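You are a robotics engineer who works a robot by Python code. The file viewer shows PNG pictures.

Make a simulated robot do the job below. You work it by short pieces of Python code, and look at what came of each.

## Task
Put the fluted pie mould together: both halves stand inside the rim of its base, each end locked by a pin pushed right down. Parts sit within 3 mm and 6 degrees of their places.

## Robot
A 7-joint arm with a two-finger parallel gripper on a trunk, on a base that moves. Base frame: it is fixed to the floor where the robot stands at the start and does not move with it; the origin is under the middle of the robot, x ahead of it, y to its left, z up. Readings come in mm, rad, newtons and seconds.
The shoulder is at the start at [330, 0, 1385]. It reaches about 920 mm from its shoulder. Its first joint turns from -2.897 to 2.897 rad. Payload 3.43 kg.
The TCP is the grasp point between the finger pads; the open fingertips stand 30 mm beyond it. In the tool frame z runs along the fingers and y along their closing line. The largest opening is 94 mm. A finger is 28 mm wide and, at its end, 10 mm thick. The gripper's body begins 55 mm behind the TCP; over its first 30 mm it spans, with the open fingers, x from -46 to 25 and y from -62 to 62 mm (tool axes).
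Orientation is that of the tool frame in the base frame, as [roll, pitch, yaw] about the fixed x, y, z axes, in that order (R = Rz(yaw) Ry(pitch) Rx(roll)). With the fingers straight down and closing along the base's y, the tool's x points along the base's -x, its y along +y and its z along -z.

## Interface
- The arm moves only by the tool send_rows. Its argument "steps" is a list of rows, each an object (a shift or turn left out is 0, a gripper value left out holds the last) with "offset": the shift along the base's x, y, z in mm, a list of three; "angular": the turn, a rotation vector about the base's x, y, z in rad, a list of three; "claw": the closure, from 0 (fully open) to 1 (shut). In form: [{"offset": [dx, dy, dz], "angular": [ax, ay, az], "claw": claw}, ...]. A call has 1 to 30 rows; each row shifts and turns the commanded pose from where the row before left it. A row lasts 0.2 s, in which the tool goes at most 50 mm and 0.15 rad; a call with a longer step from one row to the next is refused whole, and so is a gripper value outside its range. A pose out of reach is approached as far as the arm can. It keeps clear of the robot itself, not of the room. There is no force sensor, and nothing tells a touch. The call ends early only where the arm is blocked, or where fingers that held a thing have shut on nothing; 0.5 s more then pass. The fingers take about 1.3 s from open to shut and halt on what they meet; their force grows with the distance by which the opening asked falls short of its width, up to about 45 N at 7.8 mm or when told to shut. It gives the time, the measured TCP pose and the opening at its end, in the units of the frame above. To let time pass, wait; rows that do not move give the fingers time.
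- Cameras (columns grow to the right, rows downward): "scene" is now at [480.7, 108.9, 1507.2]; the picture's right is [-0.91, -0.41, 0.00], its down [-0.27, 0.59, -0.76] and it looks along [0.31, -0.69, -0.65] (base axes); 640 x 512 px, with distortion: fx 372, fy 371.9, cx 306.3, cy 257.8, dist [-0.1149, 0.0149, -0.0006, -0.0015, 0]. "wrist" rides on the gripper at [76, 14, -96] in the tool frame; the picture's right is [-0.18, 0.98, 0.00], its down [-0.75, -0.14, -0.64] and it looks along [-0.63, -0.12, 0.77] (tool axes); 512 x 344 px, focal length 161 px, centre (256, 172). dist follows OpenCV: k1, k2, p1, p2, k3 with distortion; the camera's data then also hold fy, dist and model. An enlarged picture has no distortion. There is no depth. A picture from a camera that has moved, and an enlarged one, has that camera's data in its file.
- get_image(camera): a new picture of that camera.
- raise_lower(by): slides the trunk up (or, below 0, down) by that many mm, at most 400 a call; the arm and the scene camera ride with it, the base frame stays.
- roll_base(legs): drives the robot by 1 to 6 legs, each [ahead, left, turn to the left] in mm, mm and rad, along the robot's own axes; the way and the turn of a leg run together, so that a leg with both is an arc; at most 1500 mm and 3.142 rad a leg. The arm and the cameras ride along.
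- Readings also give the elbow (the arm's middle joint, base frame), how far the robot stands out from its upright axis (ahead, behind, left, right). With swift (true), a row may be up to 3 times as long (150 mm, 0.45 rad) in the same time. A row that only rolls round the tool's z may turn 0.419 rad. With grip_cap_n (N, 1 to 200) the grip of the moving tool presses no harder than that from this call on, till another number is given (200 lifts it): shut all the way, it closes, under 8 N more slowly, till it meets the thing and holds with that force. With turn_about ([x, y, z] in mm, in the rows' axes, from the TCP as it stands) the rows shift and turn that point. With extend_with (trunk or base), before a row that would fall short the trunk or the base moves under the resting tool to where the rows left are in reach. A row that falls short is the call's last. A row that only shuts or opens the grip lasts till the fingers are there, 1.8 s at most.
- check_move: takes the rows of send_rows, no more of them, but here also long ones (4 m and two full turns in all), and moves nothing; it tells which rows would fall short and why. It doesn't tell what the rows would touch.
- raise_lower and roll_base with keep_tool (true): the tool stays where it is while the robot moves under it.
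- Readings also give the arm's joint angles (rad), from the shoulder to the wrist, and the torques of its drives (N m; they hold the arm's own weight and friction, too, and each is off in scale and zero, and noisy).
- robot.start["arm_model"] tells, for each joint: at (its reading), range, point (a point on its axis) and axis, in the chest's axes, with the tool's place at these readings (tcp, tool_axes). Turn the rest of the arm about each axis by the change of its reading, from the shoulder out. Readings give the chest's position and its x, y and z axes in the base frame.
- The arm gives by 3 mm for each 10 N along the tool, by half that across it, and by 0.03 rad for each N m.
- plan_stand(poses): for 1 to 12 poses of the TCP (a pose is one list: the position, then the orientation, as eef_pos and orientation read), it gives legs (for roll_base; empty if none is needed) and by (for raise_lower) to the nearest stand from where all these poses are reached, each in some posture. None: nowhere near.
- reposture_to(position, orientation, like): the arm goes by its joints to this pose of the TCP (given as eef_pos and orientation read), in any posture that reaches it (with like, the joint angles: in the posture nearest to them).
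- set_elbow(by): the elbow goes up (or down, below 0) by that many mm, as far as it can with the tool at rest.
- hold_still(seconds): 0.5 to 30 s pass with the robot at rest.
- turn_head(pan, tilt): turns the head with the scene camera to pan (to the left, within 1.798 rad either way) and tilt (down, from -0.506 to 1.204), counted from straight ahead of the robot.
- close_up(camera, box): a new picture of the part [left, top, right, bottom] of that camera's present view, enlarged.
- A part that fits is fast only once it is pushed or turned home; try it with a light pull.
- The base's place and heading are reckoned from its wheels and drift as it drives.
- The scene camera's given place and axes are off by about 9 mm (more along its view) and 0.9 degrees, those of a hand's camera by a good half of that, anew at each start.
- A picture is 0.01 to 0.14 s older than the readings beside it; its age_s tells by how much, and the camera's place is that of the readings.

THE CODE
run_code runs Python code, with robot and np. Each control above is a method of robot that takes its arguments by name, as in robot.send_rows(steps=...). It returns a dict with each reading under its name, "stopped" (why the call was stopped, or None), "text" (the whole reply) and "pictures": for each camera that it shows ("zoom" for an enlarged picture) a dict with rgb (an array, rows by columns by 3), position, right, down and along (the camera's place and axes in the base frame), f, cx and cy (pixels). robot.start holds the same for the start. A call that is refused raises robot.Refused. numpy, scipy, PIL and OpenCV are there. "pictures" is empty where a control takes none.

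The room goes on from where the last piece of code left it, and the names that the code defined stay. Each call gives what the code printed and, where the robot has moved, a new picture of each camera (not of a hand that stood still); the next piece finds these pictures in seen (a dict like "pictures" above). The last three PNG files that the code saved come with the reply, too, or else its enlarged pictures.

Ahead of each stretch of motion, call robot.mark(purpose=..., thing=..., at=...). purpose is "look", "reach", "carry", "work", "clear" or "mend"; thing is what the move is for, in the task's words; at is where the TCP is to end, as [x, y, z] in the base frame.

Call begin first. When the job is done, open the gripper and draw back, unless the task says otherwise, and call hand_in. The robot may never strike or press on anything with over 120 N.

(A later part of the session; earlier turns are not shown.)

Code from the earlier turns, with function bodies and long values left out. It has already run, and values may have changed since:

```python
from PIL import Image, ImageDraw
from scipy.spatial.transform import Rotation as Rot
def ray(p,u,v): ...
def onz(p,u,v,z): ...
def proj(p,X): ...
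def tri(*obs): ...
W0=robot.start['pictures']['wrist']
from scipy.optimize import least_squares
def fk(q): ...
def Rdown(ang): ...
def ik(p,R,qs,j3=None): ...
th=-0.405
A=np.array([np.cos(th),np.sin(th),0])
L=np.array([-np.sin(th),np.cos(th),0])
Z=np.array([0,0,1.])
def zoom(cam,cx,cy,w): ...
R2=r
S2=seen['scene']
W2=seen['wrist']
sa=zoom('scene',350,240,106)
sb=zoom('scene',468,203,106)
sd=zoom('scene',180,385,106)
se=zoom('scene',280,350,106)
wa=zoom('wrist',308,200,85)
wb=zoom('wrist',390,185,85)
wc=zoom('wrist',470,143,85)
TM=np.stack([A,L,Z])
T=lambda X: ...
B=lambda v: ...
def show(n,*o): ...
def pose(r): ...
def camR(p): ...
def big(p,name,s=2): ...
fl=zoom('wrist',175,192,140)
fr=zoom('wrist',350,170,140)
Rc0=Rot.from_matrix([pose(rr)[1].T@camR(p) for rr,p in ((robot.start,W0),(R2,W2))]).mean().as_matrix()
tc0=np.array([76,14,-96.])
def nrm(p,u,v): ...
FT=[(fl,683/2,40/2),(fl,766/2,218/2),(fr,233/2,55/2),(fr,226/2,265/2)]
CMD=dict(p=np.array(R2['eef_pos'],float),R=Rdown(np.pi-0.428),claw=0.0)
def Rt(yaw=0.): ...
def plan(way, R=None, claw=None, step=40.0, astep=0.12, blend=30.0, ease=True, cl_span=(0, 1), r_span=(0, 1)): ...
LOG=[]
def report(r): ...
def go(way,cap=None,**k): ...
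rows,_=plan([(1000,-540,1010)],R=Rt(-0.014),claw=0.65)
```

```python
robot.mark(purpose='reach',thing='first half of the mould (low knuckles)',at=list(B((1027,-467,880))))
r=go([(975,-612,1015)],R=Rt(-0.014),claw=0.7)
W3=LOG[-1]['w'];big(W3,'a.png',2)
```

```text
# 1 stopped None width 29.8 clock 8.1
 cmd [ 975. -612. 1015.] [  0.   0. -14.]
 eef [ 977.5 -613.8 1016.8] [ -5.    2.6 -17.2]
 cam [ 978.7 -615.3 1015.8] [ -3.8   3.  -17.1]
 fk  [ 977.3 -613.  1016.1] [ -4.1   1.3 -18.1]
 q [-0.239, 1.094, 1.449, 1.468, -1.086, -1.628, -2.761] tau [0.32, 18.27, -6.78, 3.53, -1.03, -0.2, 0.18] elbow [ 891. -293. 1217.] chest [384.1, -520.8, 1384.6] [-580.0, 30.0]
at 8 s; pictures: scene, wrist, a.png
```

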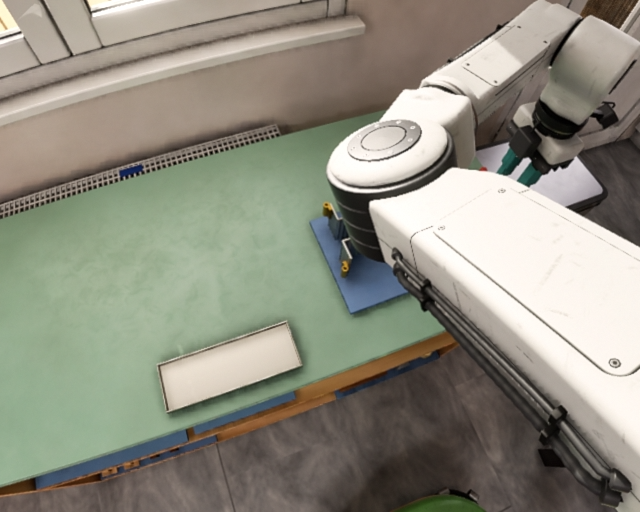

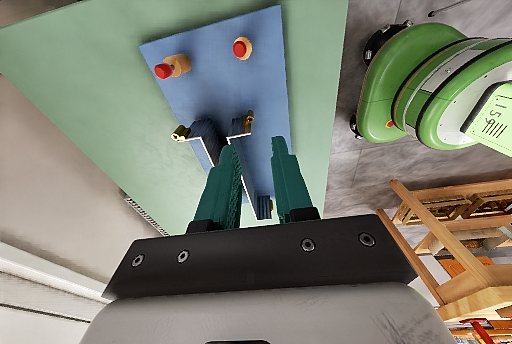

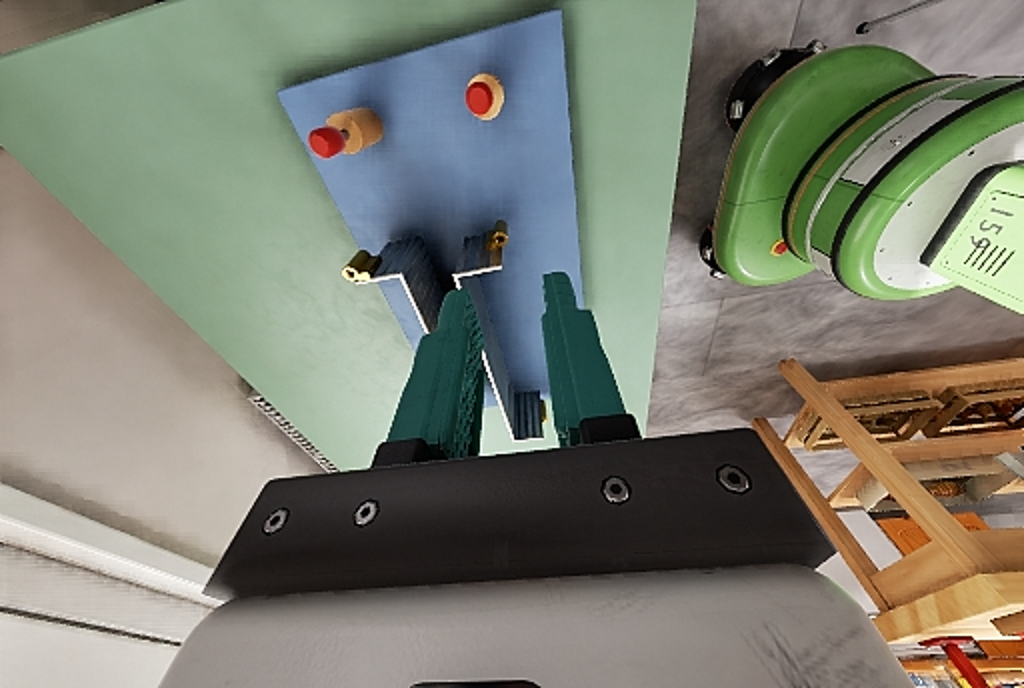

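```python
w3a=zoom('wrist',203,58,120);w3b=zoom('wrist',213,128,96);w3c=zoom('wrist',255,178,130)
big(w3a,'a.png');big(w3b,'b.png');big(w3c,'c.png')
```

```text
at 8 s; pictures: a.png, b.png, c.png
```

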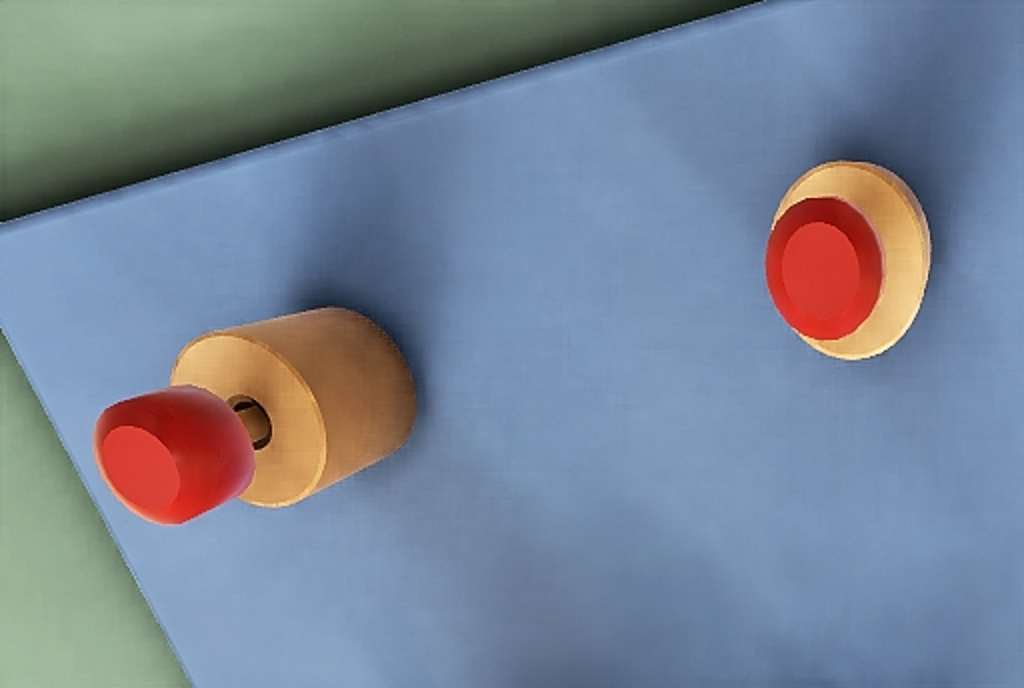

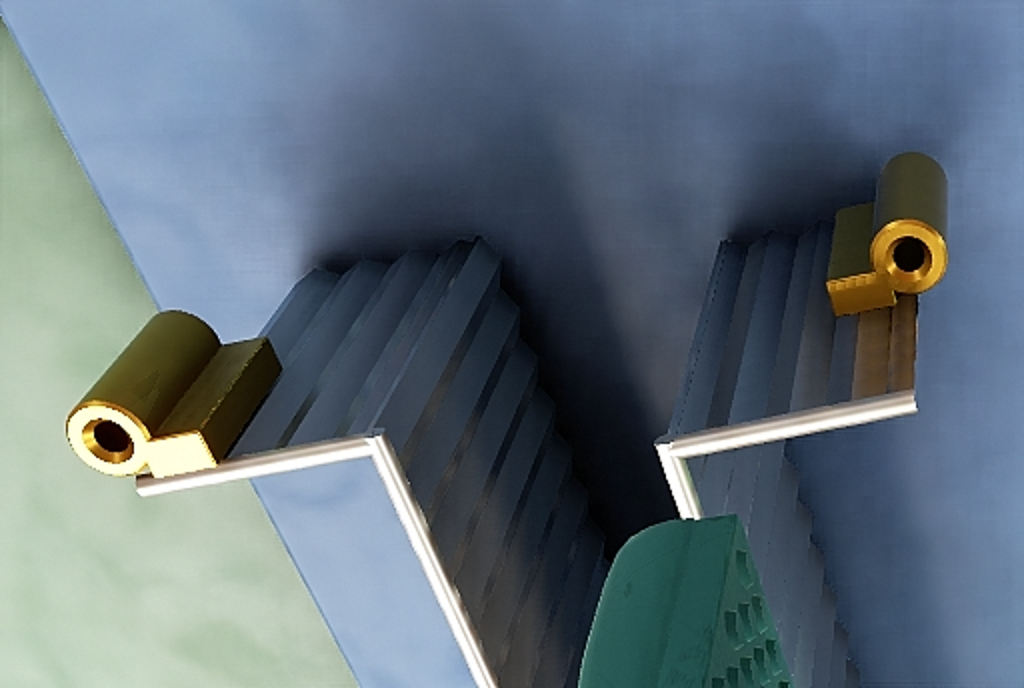

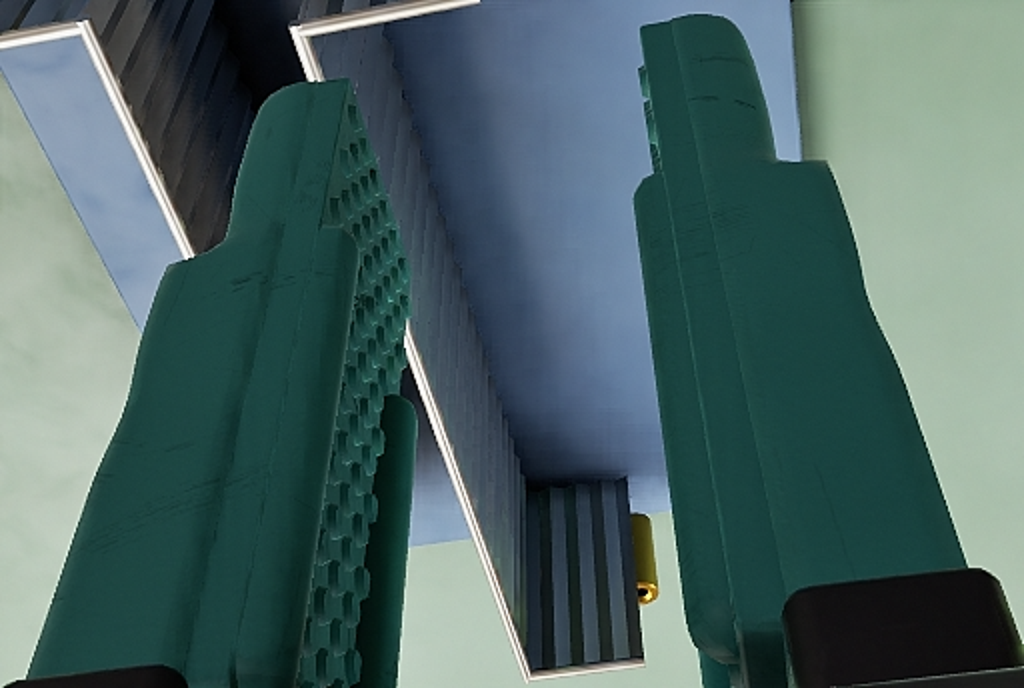

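```python
OBS=[]  # (name, station or 's', normalized ray, sigma rad)
def ob(st,p,s=1,sig=0.0012,**k):
    for n,(u,v) in k.items(): OBS.append((n,st,nrm(p,u/s,v/s),sig if st!='s' else sig*0.6))
ob('s',sa,k1L=(285.5,427),h1eL=(324,370),h1cL=(273,265),h2eL=(199,40),h2cL=(244,136),k2L=(173.5,47))
ob('s',sb,k1R=(263.5,403.5),h1eR=(276,358),h1cR=(221,272),hol1=(518,341),hol2=(364,134),p1=(574,274),p2=(411,65),h2cR=(181,173),h2eR=(128,93),k2R=(149,85.5))
ob('s',sd,bFL=(193,136),bNL=(240,412));ob('s',se,bFR=(363,79),bNR=(455,341))
ob(0,wb,k1L=(354.5,192.5),h1eL=(383,243),h1cL=(355,292))
ob(0,wa,k1R=(342,172.5),h1eR=(379,218),h1cR=(375,261),hol1=(170.5,189.5),hol2=(181,289),p1=(182,250))
ob(0,wc,bNR=(243,135),bFR=(138,284))
ob(1,w3a,2,p1=(820,269),p2=(140,468),hol2=(247,422))
ob(1,w3b,2,k2R=(108,439),k1R=(909,257),h2eR=(138,486),h2cR=(376,443),h1cR=(666,450),h1eR=(915,402))
ob(1,w3c,2,h1cL=(529,677),h1eL=(644,663))
FO=[(nrm(fl,683/2,40/2),94.2,-1,1),(nrm(fr,233/2,55/2),94.2,1,1),(nrm(w3c,349/2,79/2),29.8,-1,1),(nrm(w3c,640/2,26/2),29.8,1,1),(nrm(fl,766/2,218/2),94.2,-1,-1),(nrm(fr,226/2,265/2),94.2,1,-1)]
PLANES=[['h1eL','h1cL','h1cR','h1eR','h2eL','h2cL','h2cR','h2eR'],['k1L','k1R'],['k2L','k2R'],['hol1','hol2'],['p1','p2'],['bFL','bNL','bFR','bNR']]
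def stpose(i):
    l=LOG[i];same=[m for m in LOG if abs(m['r']['trunk travel left (down, up)'][0]-l['r']['trunk travel left (down, up)'][0])<0.5]
    cp=np.mean([m['r']['chest position'] for m in same],0);CA=Rot.from_matrix([np.array(m['r']['chest axes']).T for m in same]).mean().as_matrix()
    P=(l['P']+l['Pw']+cp+CA@l['fk'][0])/3;R=Rot.from_matrix([l['R'],l['Rw'],CA@l['fk'][1]]).mean().as_matrix()
    return TM@P,TM@R
EX=lambda v:Rot.from_rotvec(v).as_matrix()
EXTRA=[];PT={};CAL={}
def ba(verbose=True):
    names=sorted({o[0] for o in OBS});sts=sorted({o[1] for o in OBS if o[1]!='s'});SP={i:stpose(i) for i in sts}
    def cams(x):
        tc=tc0+x[:3];Rc=EX(x[3:6])@Rc0
        C={'s':(T(S2['position'])+x[6:9],EX(x[9:12])@TM@camR(S2))};TP={}
        for k,i in enumerate(sts):
            d=x[15+6*k:21+6*k];P=SP[i][0]+d[:3];R=EX(d[3:])@SP[i][1];C[i]=(P+R@tc,R@Rc);TP[i]=(P,R)
        return C,tc,Rc,TP
    n0=15+6*len(sts);x0=np.zeros(n0+3*len(names));x0[12:15]=[13,1,29];C=cams(x0)[0]
    for j,n in enumerate(names):
        M=np.diag([0,0,1e-3]);b=np.array([0,0,0.85])
        for m,s,d,_ in OBS:
            if m==n: w=C[s][1]@d;w/=np.linalg.norm(w);N=np.eye(3)-np.outer(w,w);M=M+N;b=b+N@C[s][0]
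        x0[n0+3*j:n0+3*j+3]=np.linalg.solve(M,b)
    def f(x):
        C,tc,Rc,TP=cams(x);X=dict(zip(names,x[n0:].reshape(-1,3)));res=[]
        for m,s,d,sg in OBS:
            c=C[s][1].T@(X[m]-C[s][0]);res+=list((c[:2]/c[2]-d[:2])/sg)
        for d,w,sy,sx in FO:
            c=Rc.T@(np.array([sx*x[12],sy*(w/2+x[13]),x[14]])-tc);res+=list((c[:2]/c[2]-d[:2])/(0.003 if sx>0 else 0.008))
        res+=[(x[12]-13.5)/1.5,(x[13]-1)/2,(x[14]-29.5)/2]
        for g in PLANES:
            zz=np.array([X[n][2] for n in g if n in X]);res+=list((zz-zz.mean())/0.2)
        for e in EXTRA: res+=list(np.atleast_1d(e(X)))
        res+=list(x[:3]/3.5)+list(x[3:6]/0.006)+list(x[6:9]/7)+list(x[9:12]/0.011)
        d=x[15:n0].reshape(-1,6);res+=list((d[:,:3]/0.5).ravel())+list((d[:,3:]/0.001).ravel())
        return np.array(res)
    s=least_squares(f,x0,x_scale='jac',loss='soft_l1',f_scale=2.5);x=s.x;sd_=np.sqrt(np.diag(np.linalg.pinv(s.jac.T@s.jac)))
    C,tc,Rc,TP=cams(x);CAL.update(C=C,tc=tc,Rc=Rc,TP=TP);PT.update(zip(names,x[n0:].reshape(-1,3)))
    print('cost',s.cost,'wrist',x[:3],x[3:6]*1e3,'+-',sd_[:3],sd_[3:6]*1e3,'\nscene',x[6:9],x[9:12]*1e3,'finger',x[12:15])
    for k,o in enumerate(OBS):
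        if np.linalg.norm(s.fun[2*k:2*k+2])>2.5: print('  res',o[0],o[1],s.fun[2*k:2*k+2])
    if verbose:
        for j,n in enumerate(names): print(n,PT[n].round(1),sd_[n0+3*j:n0+3*j+3].round(1))
    for k,i in enumerate(sts): print('st',i,x[15+6*k:18+6*k].round(2),(x[18+6*k:21+6*k]*1e3).round(1))
ba()
```

```text
cost 11.03629373712663 wrist [2.5   1.155 4.633] [-3.54  -3.868  7.229] +- [0.865 0.434 2.116] [1.826 2.359 2.895] 
scene [ 4.452  1.575 -7.785] [2.931 2.2   7.592] finger [13.94   0.873 27.409]
bFL [956.   50.6 794.4] [2.2 2.7 2.6]
bFR [ 951.4 -200.   794.4] [1.4 1.6 2.6]
bNL [870.1  52.3 794.4] [2.1 2.7 2.6]
bNR [ 865.  -198.4  794.4] [1.3 1.6 2.6]
h1cL [1032.5 -341.9  873.1] [1.1 1.3 2.4]
h1cR [1031.3 -579.8  873.1] [0.8 1.  2.4]
h1eL [ 994.2 -341.8  873. ] [1.  1.3 2.4]
h1eR [ 993.  -579.3  873. ] [0.7 0.9 2.4]
h2cL [1079.  -352.1  873.1] [1.4 1.4 2.4]
h2cR [1073.7 -589.9  873. ] [0.9 1.1 2.4]
h2eL [1118.  -353.   873.1] [1.5 1.5 2.4]
h2eR [1112.5 -590.8  873. ] [1.  1.2 2.4]
hol1 [ 980.  -684.4  844.6] [1.  1.  2.6]
hol2 [1080.2 -685.   844.6] [1.1 1.2 2.6]
k1L [ 994.4 -332.7  839.4] [1.2 1.3 2.5]
k1R [ 992.5 -588.2  839.5] [0.7 0.9 2.5]
k2L [1118.1 -344.1  873.6] [1.5 1.5 2.5]
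k2R [1112.4 -599.3  873.6] [1.1 1.2 2.5]
p1 [ 980.9 -685.7  884.3] [0.7 0.9 2.5]
p2 [1079.6 -684.3  884.4] [1.  1.1 2.5]
st 0 [-0.   -0.11  0.12] [ 0.   0.  -0.2]
st 1 [-0.02  0.1  -0.08] [0.2 0.  0. ]
at 8 s; pictures: none, as the robot has not moved
```

```python
def cur():
    i=len(LOG)-1
    return CAL['TP'][i] if i in CAL.get('TP',{}) else stpose(i)
def sync(g=1.0):
    P,R=cur();CMD['p']=CMD['p']+g*(B(P)-CMD['p']);CMD['R']=EX(g*Rot.from_matrix(TM.T@R@CMD['R'].T).as_rotvec())@CMD['R']
sync(0.7)
r=go([(1031.7,-491,965),(1031.7,-491,922)],R=Rt(-0.005),blend=35)
W4=LOG[-1]['w']
w4a=zoom('wrist',235,55,160);w4b=zoom('wrist',255,178,130)
big(w4a,'a.png');big(w4b,'b.png')
```

```text
# 2 stopped None width 29.8 clock 10.0
 cmd [1031.7 -491.   922. ] [ 0.  0. -5.]
 eef [1031.5 -488.6  919.4] [ 5.   4.6 -0.2]
 cam [1032.3 -489.9  920.1] [ 5.5  4.3 -2. ]
 fk  [1032.1 -487.6  919.9] [ 4.8  1.1 -1.5]
 q [-0.503, 1.004, 1.566, 1.332, -1.014, -1.452, -2.456] tau [0.2, 17.01, -5.88, 3.96, -1.01, -0.23, 0.19] elbow [ 852. -217. 1188.] chest [382.7, -521.7, 1384.0] [-580.0, 30.0]
at 10 s; pictures: scene, wrist, a.png, b.png
```

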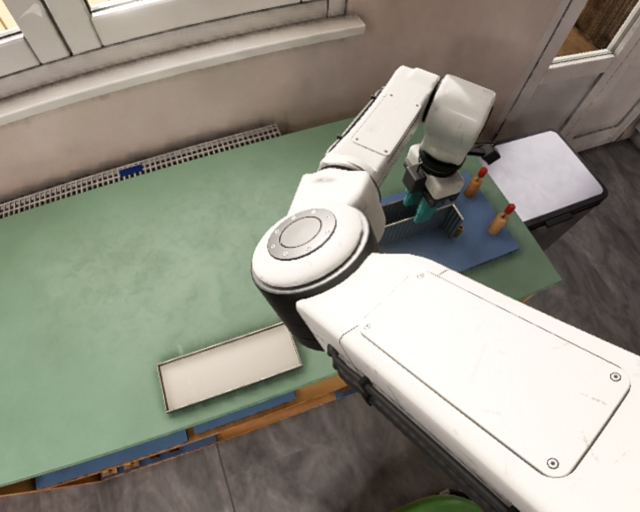

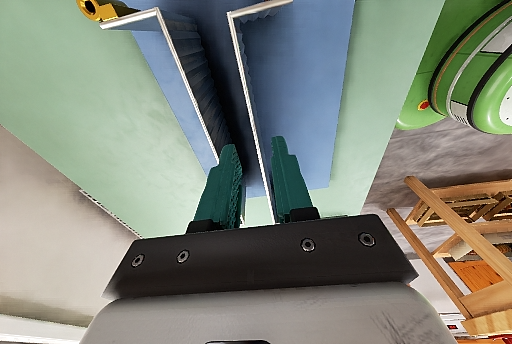

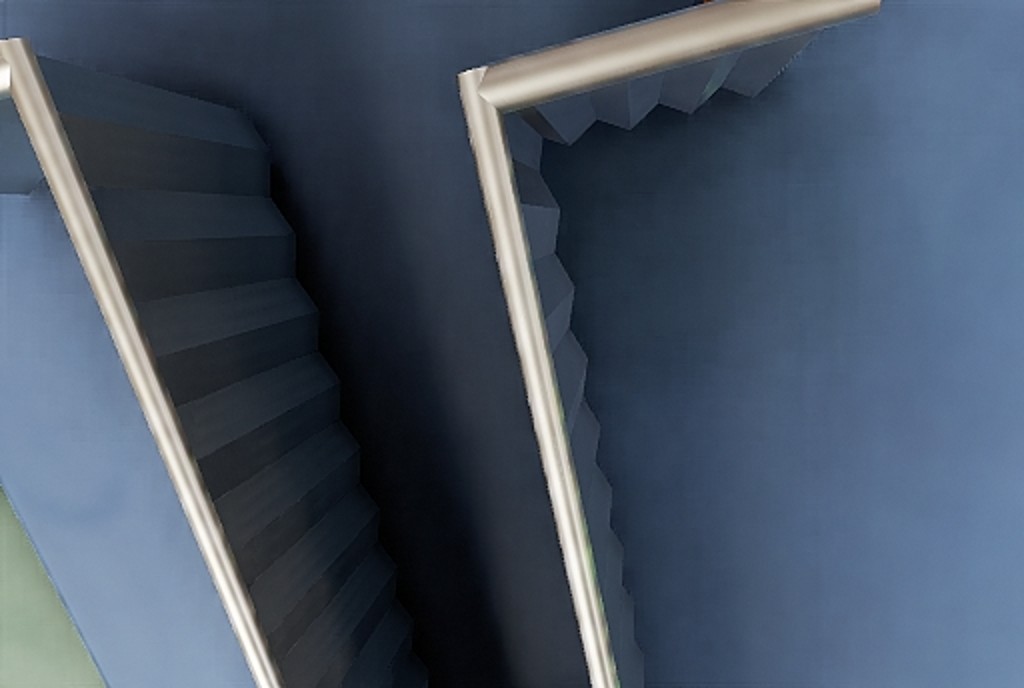

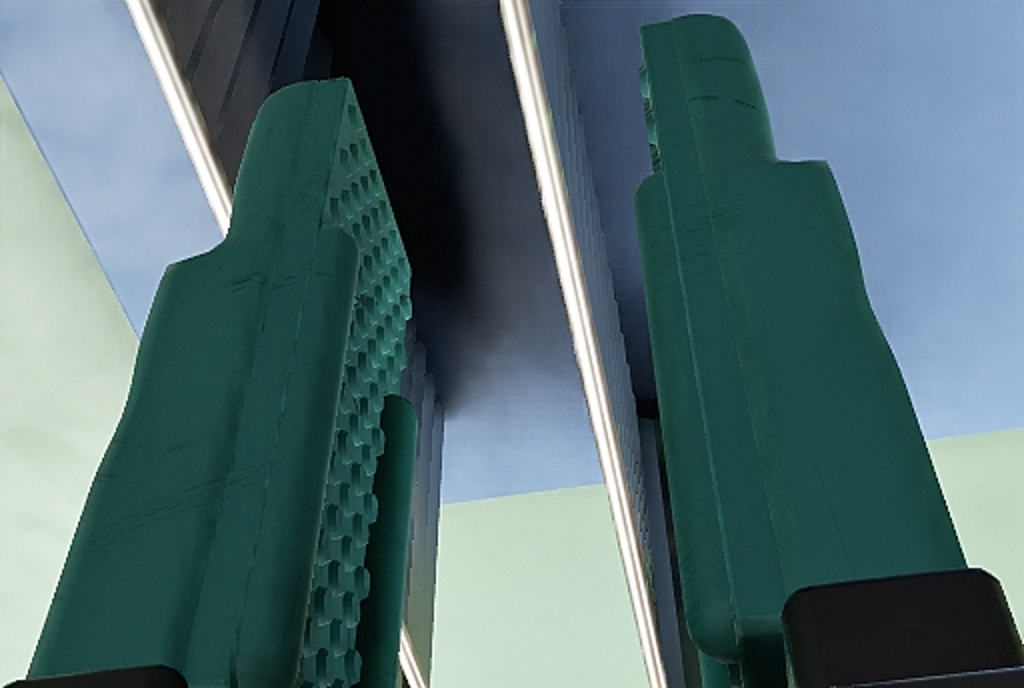

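```python
w4c=zoom('wrist',122,34,100);big(w4c,'a.png')
s4=zoom('scene',440,205,106);big(s4,'b.png')
```

```text
at 10 s; pictures: a.png, b.png
```

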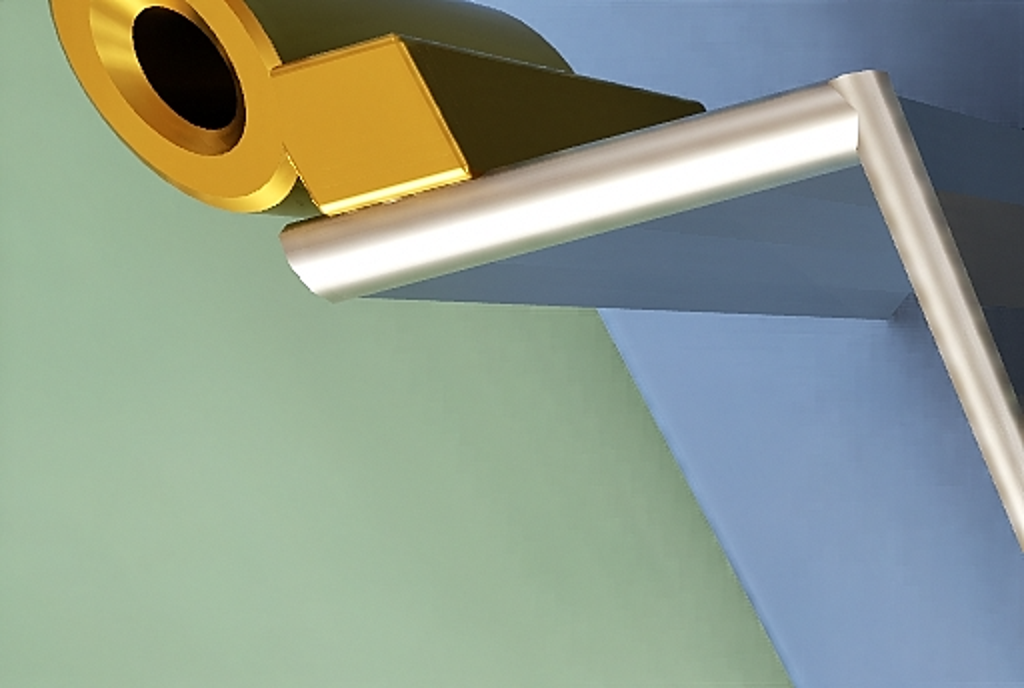

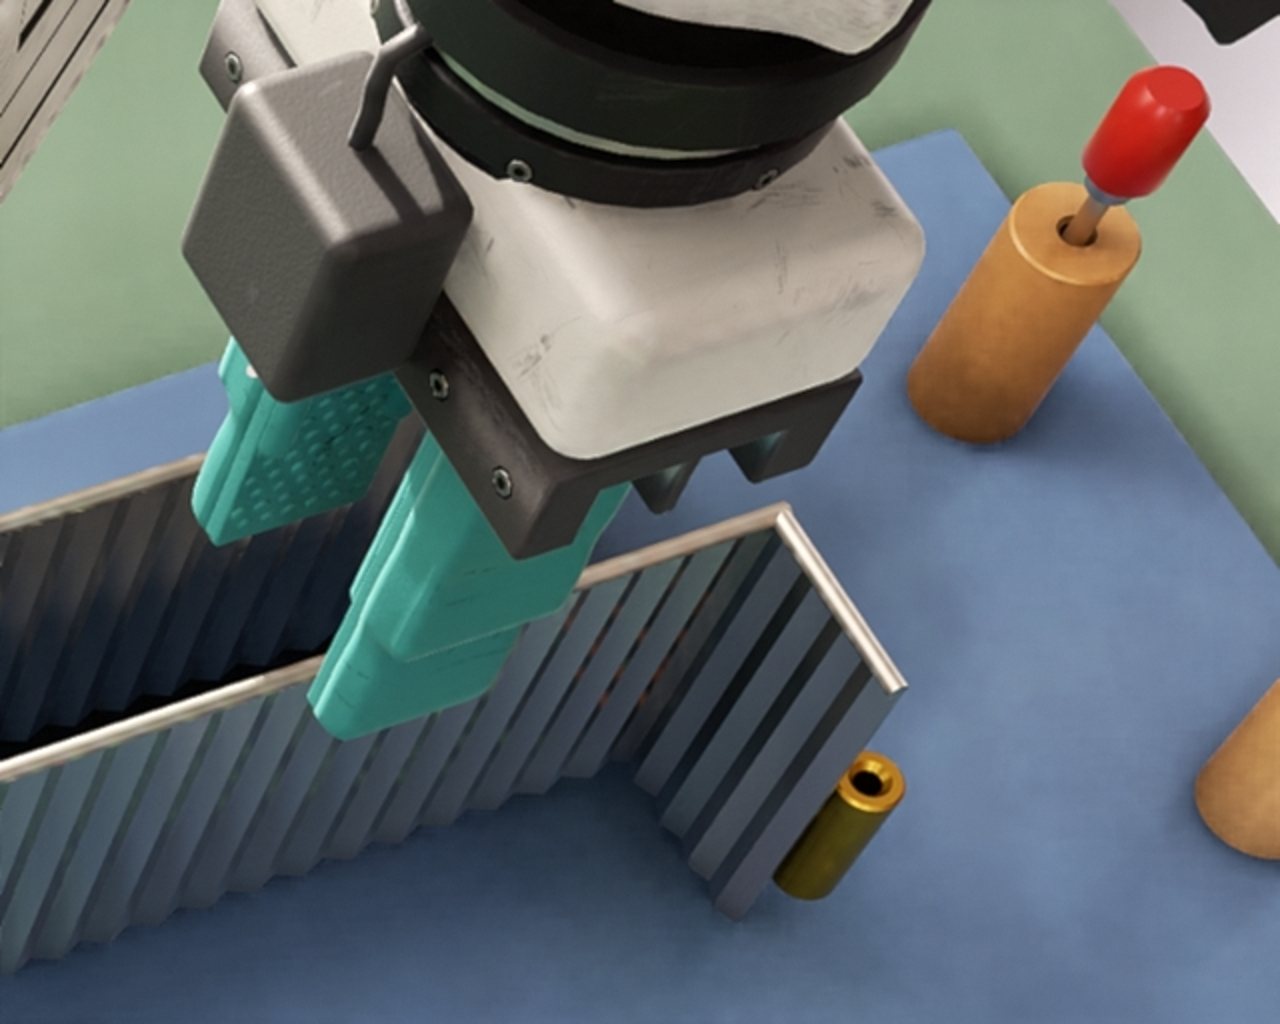

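```python
FS=[];LO=[]
def ba(verbose=True):
    names=sorted({o[0] for o in OBS});sts=sorted({o[1] for o in OBS if o[1]!='s'}|{o[0] for o in FS}|{o[2] for o in LO if o[2]!='s'}|{len(LOG)-1});SP={i:stpose(i) for i in sts}
    Sp=T(S2['position']);SR=TM@camR(S2)
    def cams(x):
        tc=tc0+x[:3];Rc=EX(x[3:6])@Rc0
        C={'s':(Sp+x[6:9],EX(x[9:12])@SR)};TP={}
        d=x[15:n0].reshape(-1,6);E=EX(d[:,3:])
        for k,i in enumerate(sts):
            P=SP[i][0]+d[k,:3];R=E[k]@SP[i][1];C[i]=(P+R@tc,R@Rc);TP[i]=(P,R)
        return C,tc,Rc,TP
    n0=15+6*len(sts);x0=np.zeros(n0+3*len(names));x0[12:15]=[13,1,29]
    if 'x' in CAL: x0[:15]=CAL['x']
    C=cams(x0)[0]
    for j,n in enumerate(names):
        M=np.diag([0,0,1e-3]);b=np.array([0,0,0.85])
        for m,s,d,_ in OBS:
            if m==n: w=C[s][1]@d;w/=np.linalg.norm(w);N=np.eye(3)-np.outer(w,w);M=M+N;b=b+N@C[s][0]
        x0[n0+3*j:n0+3*j+3]=np.linalg.solve(M,b)
    def f(x):
        C,tc,Rc,TP=cams(x);X=dict(zip(names,x[n0:].reshape(-1,3)));res=[]
        for m,s,d,sg in OBS:
            c=C[s][1].T@(X[m]-C[s][0]);res+=list((c[:2]/c[2]-d[:2])/sg)
        for m,n,s,d,sg in LO:
            nn=C[s][1].T@np.cross(X[m]-C[s][0],X[n]-C[s][0]);res.append(nn@d/np.linalg.norm(nn[:2])/sg)
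        for i,d,w,sy,sx in FS:
            c=C['s'][1].T@(TP[i][0]+TP[i][1]@np.array([sx*x[12],sy*(w/2+x[13]),x[14]])-C['s'][0]);res+=list((c[:2]/c[2]-d[:2])/0.0012)
        for d,w,sy,sx in FO:
            c=Rc.T@(np.array([sx*x[12],sy*(w/2+x[13]),x[14]])-tc);res+=list((c[:2]/c[2]-d[:2])/(0.003 if sx>0 else 0.008))
        res+=[(x[12]-13.5)/1.5,(x[13]-1)/2,(x[14]-29.5)/2]
        for g in PLANES:
            zz=np.array([X[n][2] for n in g if n in X]);res+=list((zz-zz.mean())/0.2)
        for e in EXTRA: res+=list(np.atleast_1d(e(X)))
        res+=list(x[:3]/3.5)+list(x[3:6]/0.006)+list(x[6:9]/7)+list(x[9:12]/0.011)
        d=x[15:n0].reshape(-1,6);res+=list((d[:,:3]/0.5).ravel())+list((d[:,3:]/0.001).ravel())
        return np.array(res)
    s=least_squares(f,x0,x_scale='jac',loss='soft_l1',f_scale=2.5,max_nfev=25);x=s.x;sd_=np.sqrt(np.diag(np.linalg.pinv(s.jac.T@s.jac)))
    C,tc,Rc,TP=cams(x);CAL.update(C=C,tc=tc,Rc=Rc,TP=TP,x=x[:15]);PT.update(zip(names,x[n0:].reshape(-1,3)))
    print('cost',s.cost,'wrist',x[:3],x[3:6]*1e3,'+-',sd_[:3],sd_[3:6]*1e3,'\nscene',x[6:9],x[9:12]*1e3,'finger',x[12:15])
    for k,o in enumerate(OBS):
        if np.linalg.norm(s.fun[2*k:2*k+2])>2.5: print('  res',o[0],o[1],s.fun[2*k:2*k+2])
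    k=2*len(OBS);print('lines',s.fun[k:k+len(LO)].round(1),'fs',s.fun[k+len(LO):k+len(LO)+2*len(FS)].round(1))
    for j,n in enumerate(names):
        if verbose is True or (verbose and n[0] in verbose): print(n,PT[n].round(1),sd_[n0+3*j:n0+3*j+3].round(1))
    for k,i in enumerate(sts): print('st',i,x[15+6*k:18+6*k].round(2),(x[18+6*k:21+6*k]*1e3).round(1),TP[i][0].round(1),(Rot.from_matrix(TP[i][1]@(TM@Rt()).T).as_rotvec()*1e3).round(1))
def lo(st,p,s,m,n,*uv,sig=0.0015):
    for u,v in uv: LO.append((m,n,st,nrm(p,u/s,v/s),sig))
ob(2,w4a,2,sig=0.002,h1cR=(482,92))
ob(2,w4c,2,sig=0.002,h2cR=(877,116),h2eR=(306,267),k2R=(167,66))
lo(2,w4b,2,'h1cR','h1cL',(515,2),(656,686));lo(2,w4b,2,'h2cR','h2cL',(140,2),(421,684))
FS+=[(2,nrm(s4,218/2,545/2),29.8,-1,-1),(2,nrm(s4,362/2,501/2),29.8,-1,1),(2,nrm(s4,307/2,697/2),29.8,1,-1)]
ba()
```

```text
cost 28.616181552425534 wrist [ 1.492  0.876 -1.522] [-4.56  -3.862  5.014] +- [0.473 0.321 2.895] [1.758 1.897 2.124] 
scene [ 2.382  0.372 -6.801] [-0.637 -0.426  9.653] finger [13.452  0.585 20.185]
lines [-0.3  1.4  1.1 -0.9] fs [-1.1  0.7 -0.8 -0.  -0.7  0.1]
bFL [952.6  44.8 803.6] [1.6 2.1 3.2]
bFR [ 948.7 -202.7  803.6] [1.  1.2 3.2]
bNL [867.7  46.2 803.6] [1.6 2.1 3.2]
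bNR [ 863.1 -201.3  803.6] [1.  1.2 3.2]
h1cL [1030.4 -342.9  880.7] [0.7 0.9 3. ]
h1cR [1029.5 -579.6  880.8] [0.5 0.6 3. ]
h1eL [ 992.1 -342.9  880.6] [0.8 0.8 3. ]
h1eR [ 991.5 -579.1  880.6] [0.6 0.6 3. ]
h2cL [1075.7 -353.1  880.7] [0.8 1.  3. ]
h2cR [1071.7 -589.5  880.6] [0.6 0.7 3. ]
h2eL [1114.7 -353.9  880.7] [1.1 1.  3. ]
h2eR [1110.1 -590.2  880.6] [0.8 0.7 3. ]
hol1 [ 978.9 -683.7  852.4] [0.9 0.8 3.1]
hol2 [1078.3 -684.   852.4] [0.8 0.8 3.2]
k1L [ 992.1 -334.   847.4] [0.9 0.9 3.1]
k1R [ 991.  -587.9  847.4] [0.6 0.6 3.1]
k2L [1114.4 -344.9  881.8] [1.2 1.  3. ]
k2R [1110.1 -599.   881.8] [0.8 0.7 3. ]
p1 [ 979.8 -684.9  891.9] [0.6 0.6 3.1]
p2 [1077.8 -683.3  892. ] [0.8 0.8 3.1]
st 0 [ 0.22 -0.04 -0.02] [-0.2  0.1 -0.5] [ 614.1 -734.3 1097.9] [    2.7     1.8 -1594.9]
st 1 [-0.93 -0.    0.02] [0.3 0.3 0.1] [ 976.8 -614.1 1016.2] [ -4.    2.6 -17.3]
st 2 [-0.44 -1.21  0.34] [-0.   0.   0.4] [1031.5 -489.9  920.3] [ 5.1  3.4 -0.9]
at 10 s; pictures: none, as the robot has not moved
```

```python
import inspect
def moveto(P,yaw,via=(),tilt=(0,0),g=1.0,**k):
    # P: wanted true TCP (table coords); the present tracking error is carried over
    Pc,Rc_=cur();d=(T(CMD['p'])-Pc)*g
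    Rw=TM.T@EX([tilt[0],tilt[1],0])@TM@Rt(yaw)
    dR=EX(g*Rot.from_matrix(CMD['R']@(TM.T@Rc_).T).as_rotvec())
    return plan([np.array(v)+d for v in via]+[np.array(P)+d],R=dR@Rw,**k)
def run(rows,new,cap=None):
    kw={} if cap is None else dict(grip_cap_n=cap)
    r=robot.send_rows(steps=rows,**kw);CMD.update(new);report(r);return r
rows,new=moveto((1029.9,-492,869),-0.004,step=25,g=0.8)
rows.append(dict(claw=1.0));new['claw']=1.0
r=run(rows,new)
w5a=zoom('wrist',255,55,160);big(w5a,'a.png');s5=zoom('scene',435,215,106);big(s5,'b.png')
```

```text
# 3 stopped None width 7.0 clock 12.5
 cmd [1030.  -492.9  870.4] [-4.1 -2.7 -7.3]
 eef [1027.6 -491.3  870.1] [  1.   -2.6 -12.2]
 cam [1028.5 -492.   870. ] [ 3.7 -2.3 -9.1]
 fk  [1028.6 -490.9  871.8] [  2.7  -4.5 -12.7]
 q [-0.475, 0.948, 1.6, 1.23, -0.977, -1.351, -2.414] tau [0.12, 16.97, -5.33, 3.81, -0.91, -0.11, 0.2] elbow [ 845. -232. 1170.] chest [384.6, -522.7, 1386.1] [-580.0, 30.0]
at 13 s; pictures: scene, wrist, a.png, b.png
```

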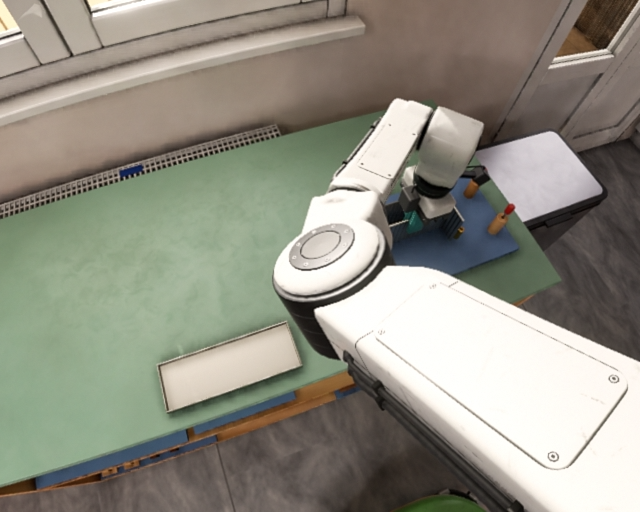

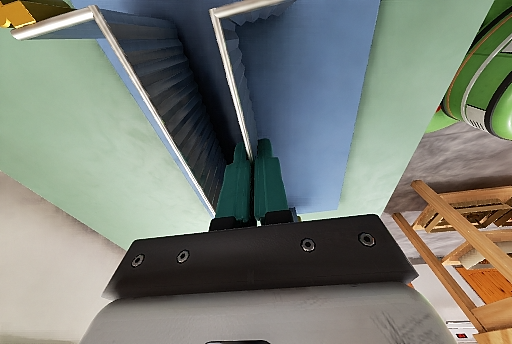

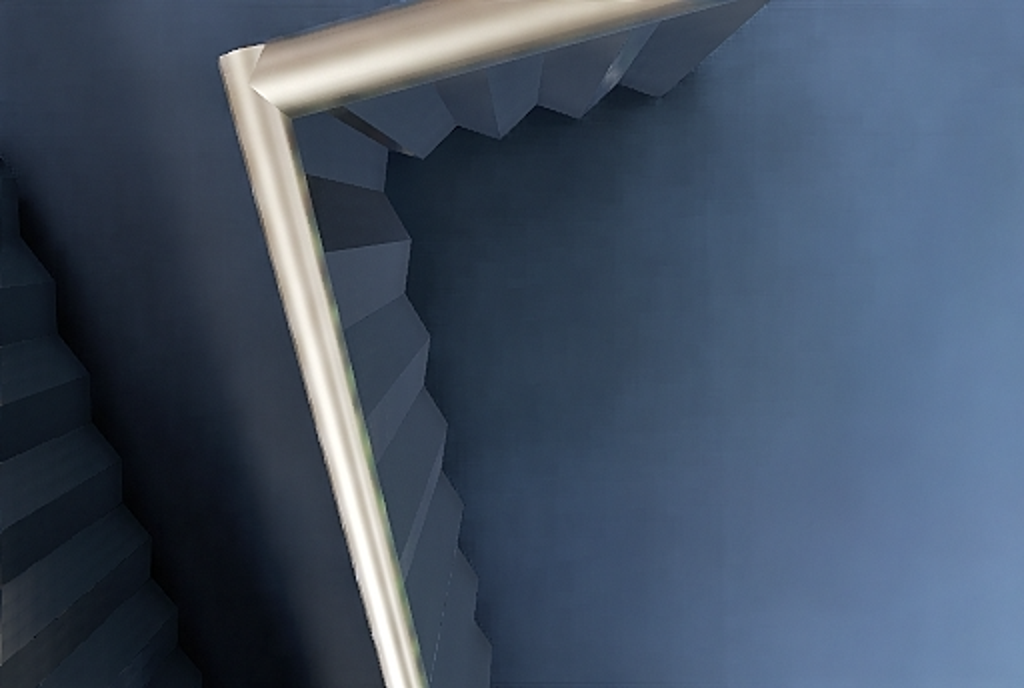

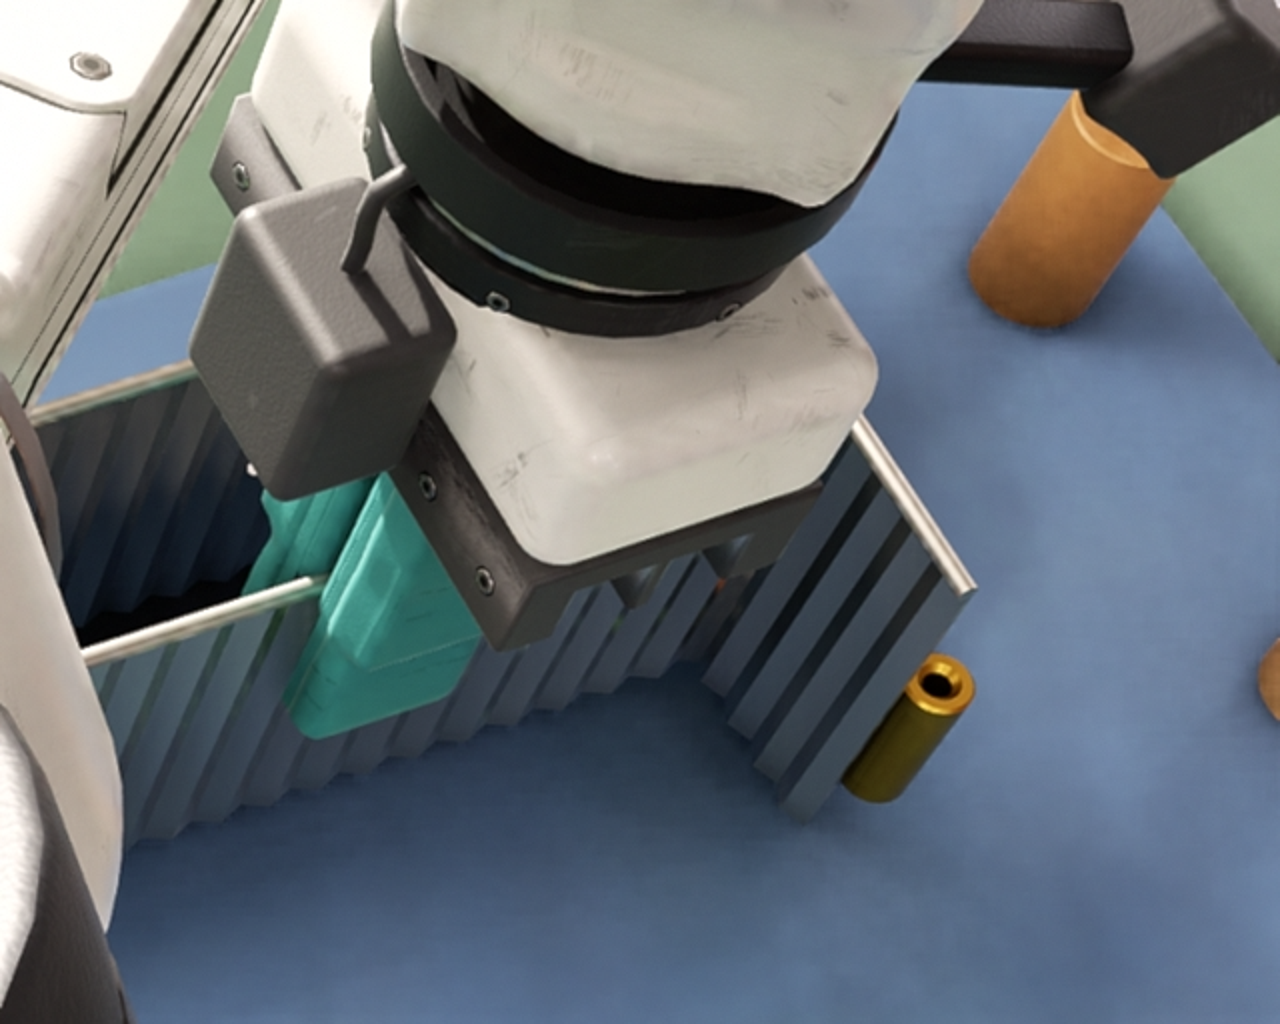

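```python
w5b=zoom('wrist',60,40,120);big(w5b,'a.png');w5c=zoom('wrist',255,178,150);big(w5c,'b.png')
```

```text
at 13 s; pictures: a.png, b.png
```

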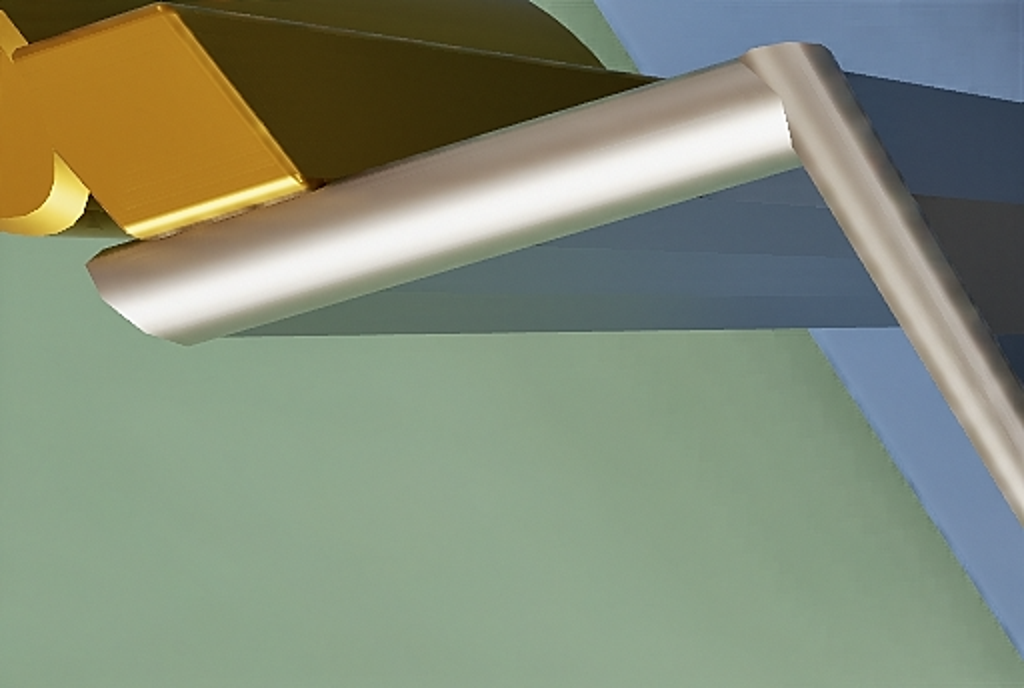

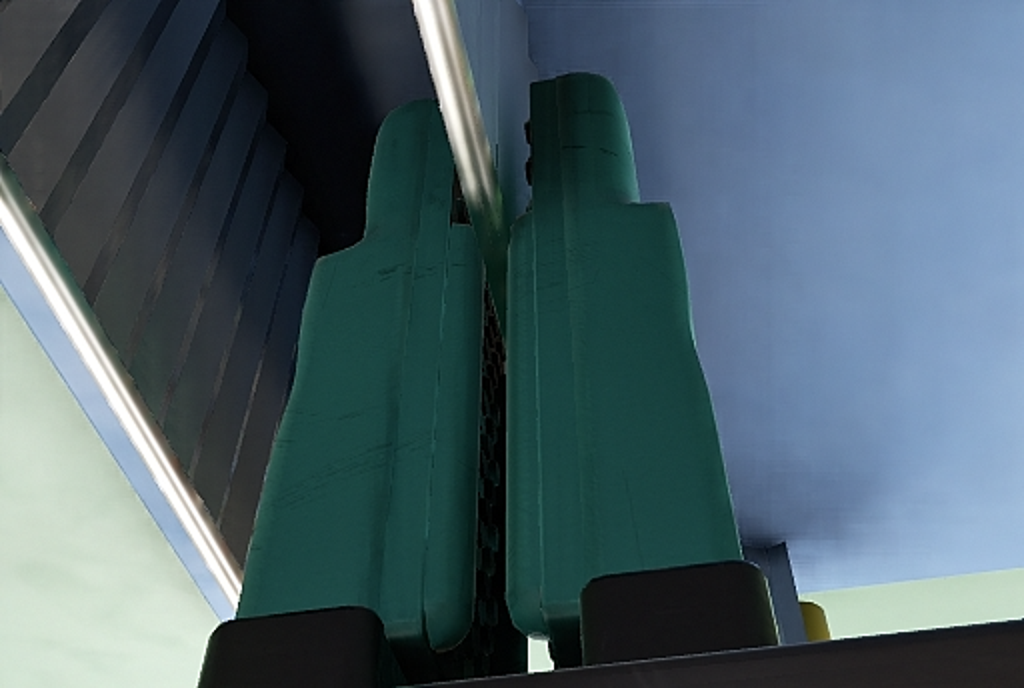

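```python
ob(3,w5b,2,sig=0.003,h2cR=(817,101),h2eR=(138,298))
ob(3,w5a,2,sig=0.003,g1cR=(254,84))
ob('s',s5,2,g1eR=(966,590),gk1R=(940,684))
PLANES[0]+=['g1cR','g1eR'];PLANES[1]+=['gk1R']
FO.append((nrm(w5c,530/2,82/2),7.0,1,1))
ba()
def wray(st,p,u,v,s=2):
    o,R=CAL['C'][st];d=R@nrm(p,u/s,v/s);return o,d/np.linalg.norm(d)
def wz(st,p,u,v,z,s=2):
    o,d=wray(st,p,u,v,s);return o+d*(z-o[2])/d[2]
def wp(st,p,X,s=2):
    o,R=CAL['C'][st];c=(np.atleast_2d(X)-o)@R;return (c[:,:2]/c[:,2:]*p['f']+[p['cx'],p['cy']])*s
def wtri(*obs):
    M=np.zeros((3,3));b=np.zeros(3);Rr=[]
    for o_ in obs:
        o,d=wray(*o_);N=np.eye(3)-np.outer(d,d);M+=N;b+=N@o;Rr.append((o,N))
    X=np.linalg.solve(M,b);return X,[round(float(np.linalg.norm(N@(X-o))),2) for o,N in Rr]
def intool(X,st): P,R=CAL['TP'][st];return R.T@(X-P)
zt=PT['h1cR'][2]
for n in ('g1cR','g1eR','gk1R'): print(n,intool(PT[n],3))
for p,u,v in ((w5a,407,686),(w5c,434,2),(w5c,478,180)): print('wire',intool(wz(3,p,u,v,zt),3))
print('bottom right end',wtri((3,w5a,660,97),('s',s5,776,798)))
print('bottom left end',wtri((0,wb,278,140,1),(1,w3c,627,478)))
print('board corner',wtri(('s',sb,304,86,1),(0,wa,122,280,1),(1,W3,277,90)))
print('left end now',intool(wz(3,w5c,786,543,zt-77),3))
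rows,new=moveto((962,-185,920),-0.012,via=[(1027,-492,925)],blend=35)
print(robot.check_move(steps=rows)['text'])
```

```text
cost 19.358189679810113 wrist [1.533 0.637 5.213] [-4.252 -2.835  3.434] +- [0.439 0.308 2.06 ] [1.727 1.741 2.005] 
scene [  2.87    2.914 -10.125] [ 0.513  2.239 10.576] finger [13.583  0.627 27.146]
lines [-0.6  1.1  1.  -1.2] fs [-0.4  0.6  0.1 -0.2 -0.1  0. ]
bFL [953.1  50.2 793.9] [1.5 2.  2.3]
bFR [ 949.3 -199.5  793.9] [1.  1.  2.3]
bNL [867.4  51.6 793.9] [1.5 2.  2.3]
bNR [ 863.2 -198.2  793.9] [0.9 1.  2.3]
g1cR [1027.7 -578.7  872.1] [0.5 0.5 2.1]
g1eR [ 989.6 -578.2  872.1] [0.7 0.8 2.1]
gk1R [ 988.6 -587.3  838.6] [0.8 0.8 2.2]
h1cL [1031.2 -340.8  872.2] [0.7 0.7 2.1]
h1cR [1030.5 -578.7  872.3] [0.4 0.5 2.1]
h1eL [ 992.8 -340.9  872.1] [0.7 0.7 2.1]
h1eR [ 992.4 -578.4  872.1] [0.5 0.5 2.1]
h2cL [1076.9 -350.8  872.1] [0.8 0.8 2.1]
h2cR [1073.2 -588.6  872.1] [0.5 0.6 2.1]
h2eL [1116.3 -351.7  872.1] [1.1 0.8 2.1]
h2eR [1111.9 -589.3  872.1] [0.7 0.6 2.1]
hol1 [ 979.8 -683.5  843.9] [0.8 0.7 2.3]
hol2 [1079.9 -683.8  843.8] [0.8 0.7 2.3]
k1L [ 992.9 -331.9  838.6] [0.8 0.7 2.2]
k1R [ 992.  -587.2  838.7] [0.5 0.5 2.2]
k2L [1116.  -342.6  873.3] [1.1 0.9 2.2]
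k2R [1111.9 -598.1  873.3] [0.7 0.6 2.2]
p1 [ 980.8 -684.8  883.5] [0.5 0.6 2.2]
p2 [1079.4 -683.1  883.7] [0.7 0.7 2.2]
st 0 [-0.12 -0.22 -0.01] [-0.3  0.3 -0.2] [ 613.8 -734.5 1098.1] [    2.4     1.9 -1594.6]
st 1 [-0.5   0.33 -0.16] [ 0.3  0.3 -0.1] [ 977.4 -613.9 1016.1] [ -4.    2.6 -17.6]
st 2 [ 0.09 -0.   -0.2 ] [0.3 0.1 0. ] [1032.2 -488.8  919.9] [ 5.3  3.4 -1.2]
st 3 [ 0.52 -0.12  0.43] [-0.2 -0.1  0.2] [1028.8 -491.5  870.7] [  2.3  -3.2 -11.1]
g1cR [87.238  0.063 -1.673]
g1eR [87.11  38.201 -1.795]
gk1R [96.333 39.237 31.676]
wire [49.844 -0.018 -1.71 ]
wire [38.527  0.054 -1.684]
wire [19.908 -0.102 -1.64 ]
bottom right end (array([ 994.844, -576.359,  795.301]), [0.46, 0.46])
bottom left end (array([ 992.72 , -342.811,  794.937]), [0.14, 0.14])
board corner (array([1138.557, -718.598,  792.468]), [0.63, 0.71, 0.83])
left end now [-146.906   38.189   75.627]
every row is in reach
at 13 s; pictures: scene, wrist
```

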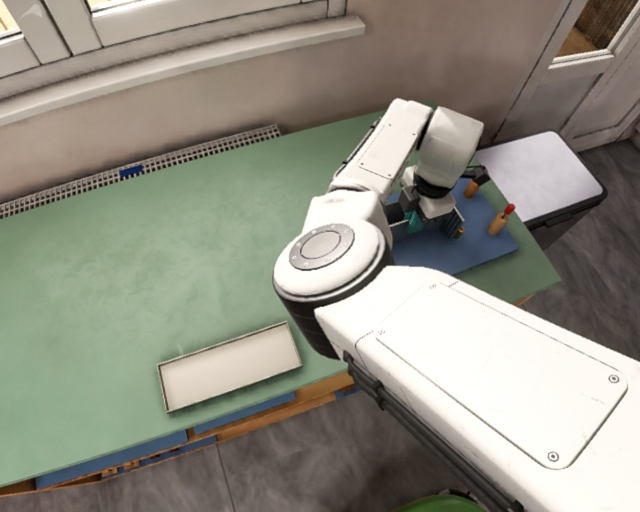

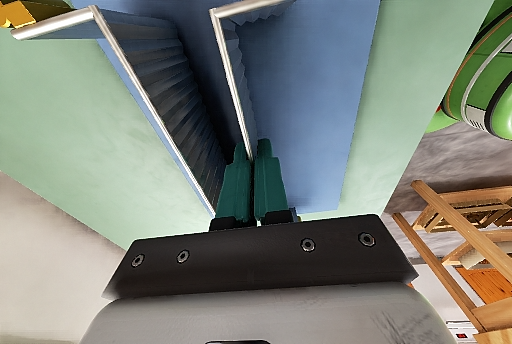

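```python
robot.mark(purpose='carry',thing='first half of the mould (low knuckles)',at=list(B((946,-107,861))))
r=run(rows,new)
w6a=zoom('wrist',255,55,160);big(w6a,'a.png');w6b=zoom('wrist',310,150,240);big(w6b,'b.png')
```

```text
# 4 stopped None width 6.9 clock 15.2
 cmd [ 963.3 -186.4  919.7] [-6.4  0.5 -8.2]
 eef [ 963.1 -182.   920.6] [-1.   0.6 -2.2]
 cam [ 962.6 -184.8  919.7] [-2.5  3.6 -2.1]
 fk  [ 961.9 -182.   920.7] [-2.6  1.8 -1.5]
 q [-1.309, 1.115, 1.827, 1.595, -1.1, -1.353, -1.991] tau [0.24, 16.83, -7.26, 4.06, -1.18, -0.26, 0.16] elbow [ 687.  -27. 1211.] chest [383.4, -521.7, 1385.2] [-580.0, 30.0]
at 15 s; pictures: scene, wrist, a.png, b.png
```

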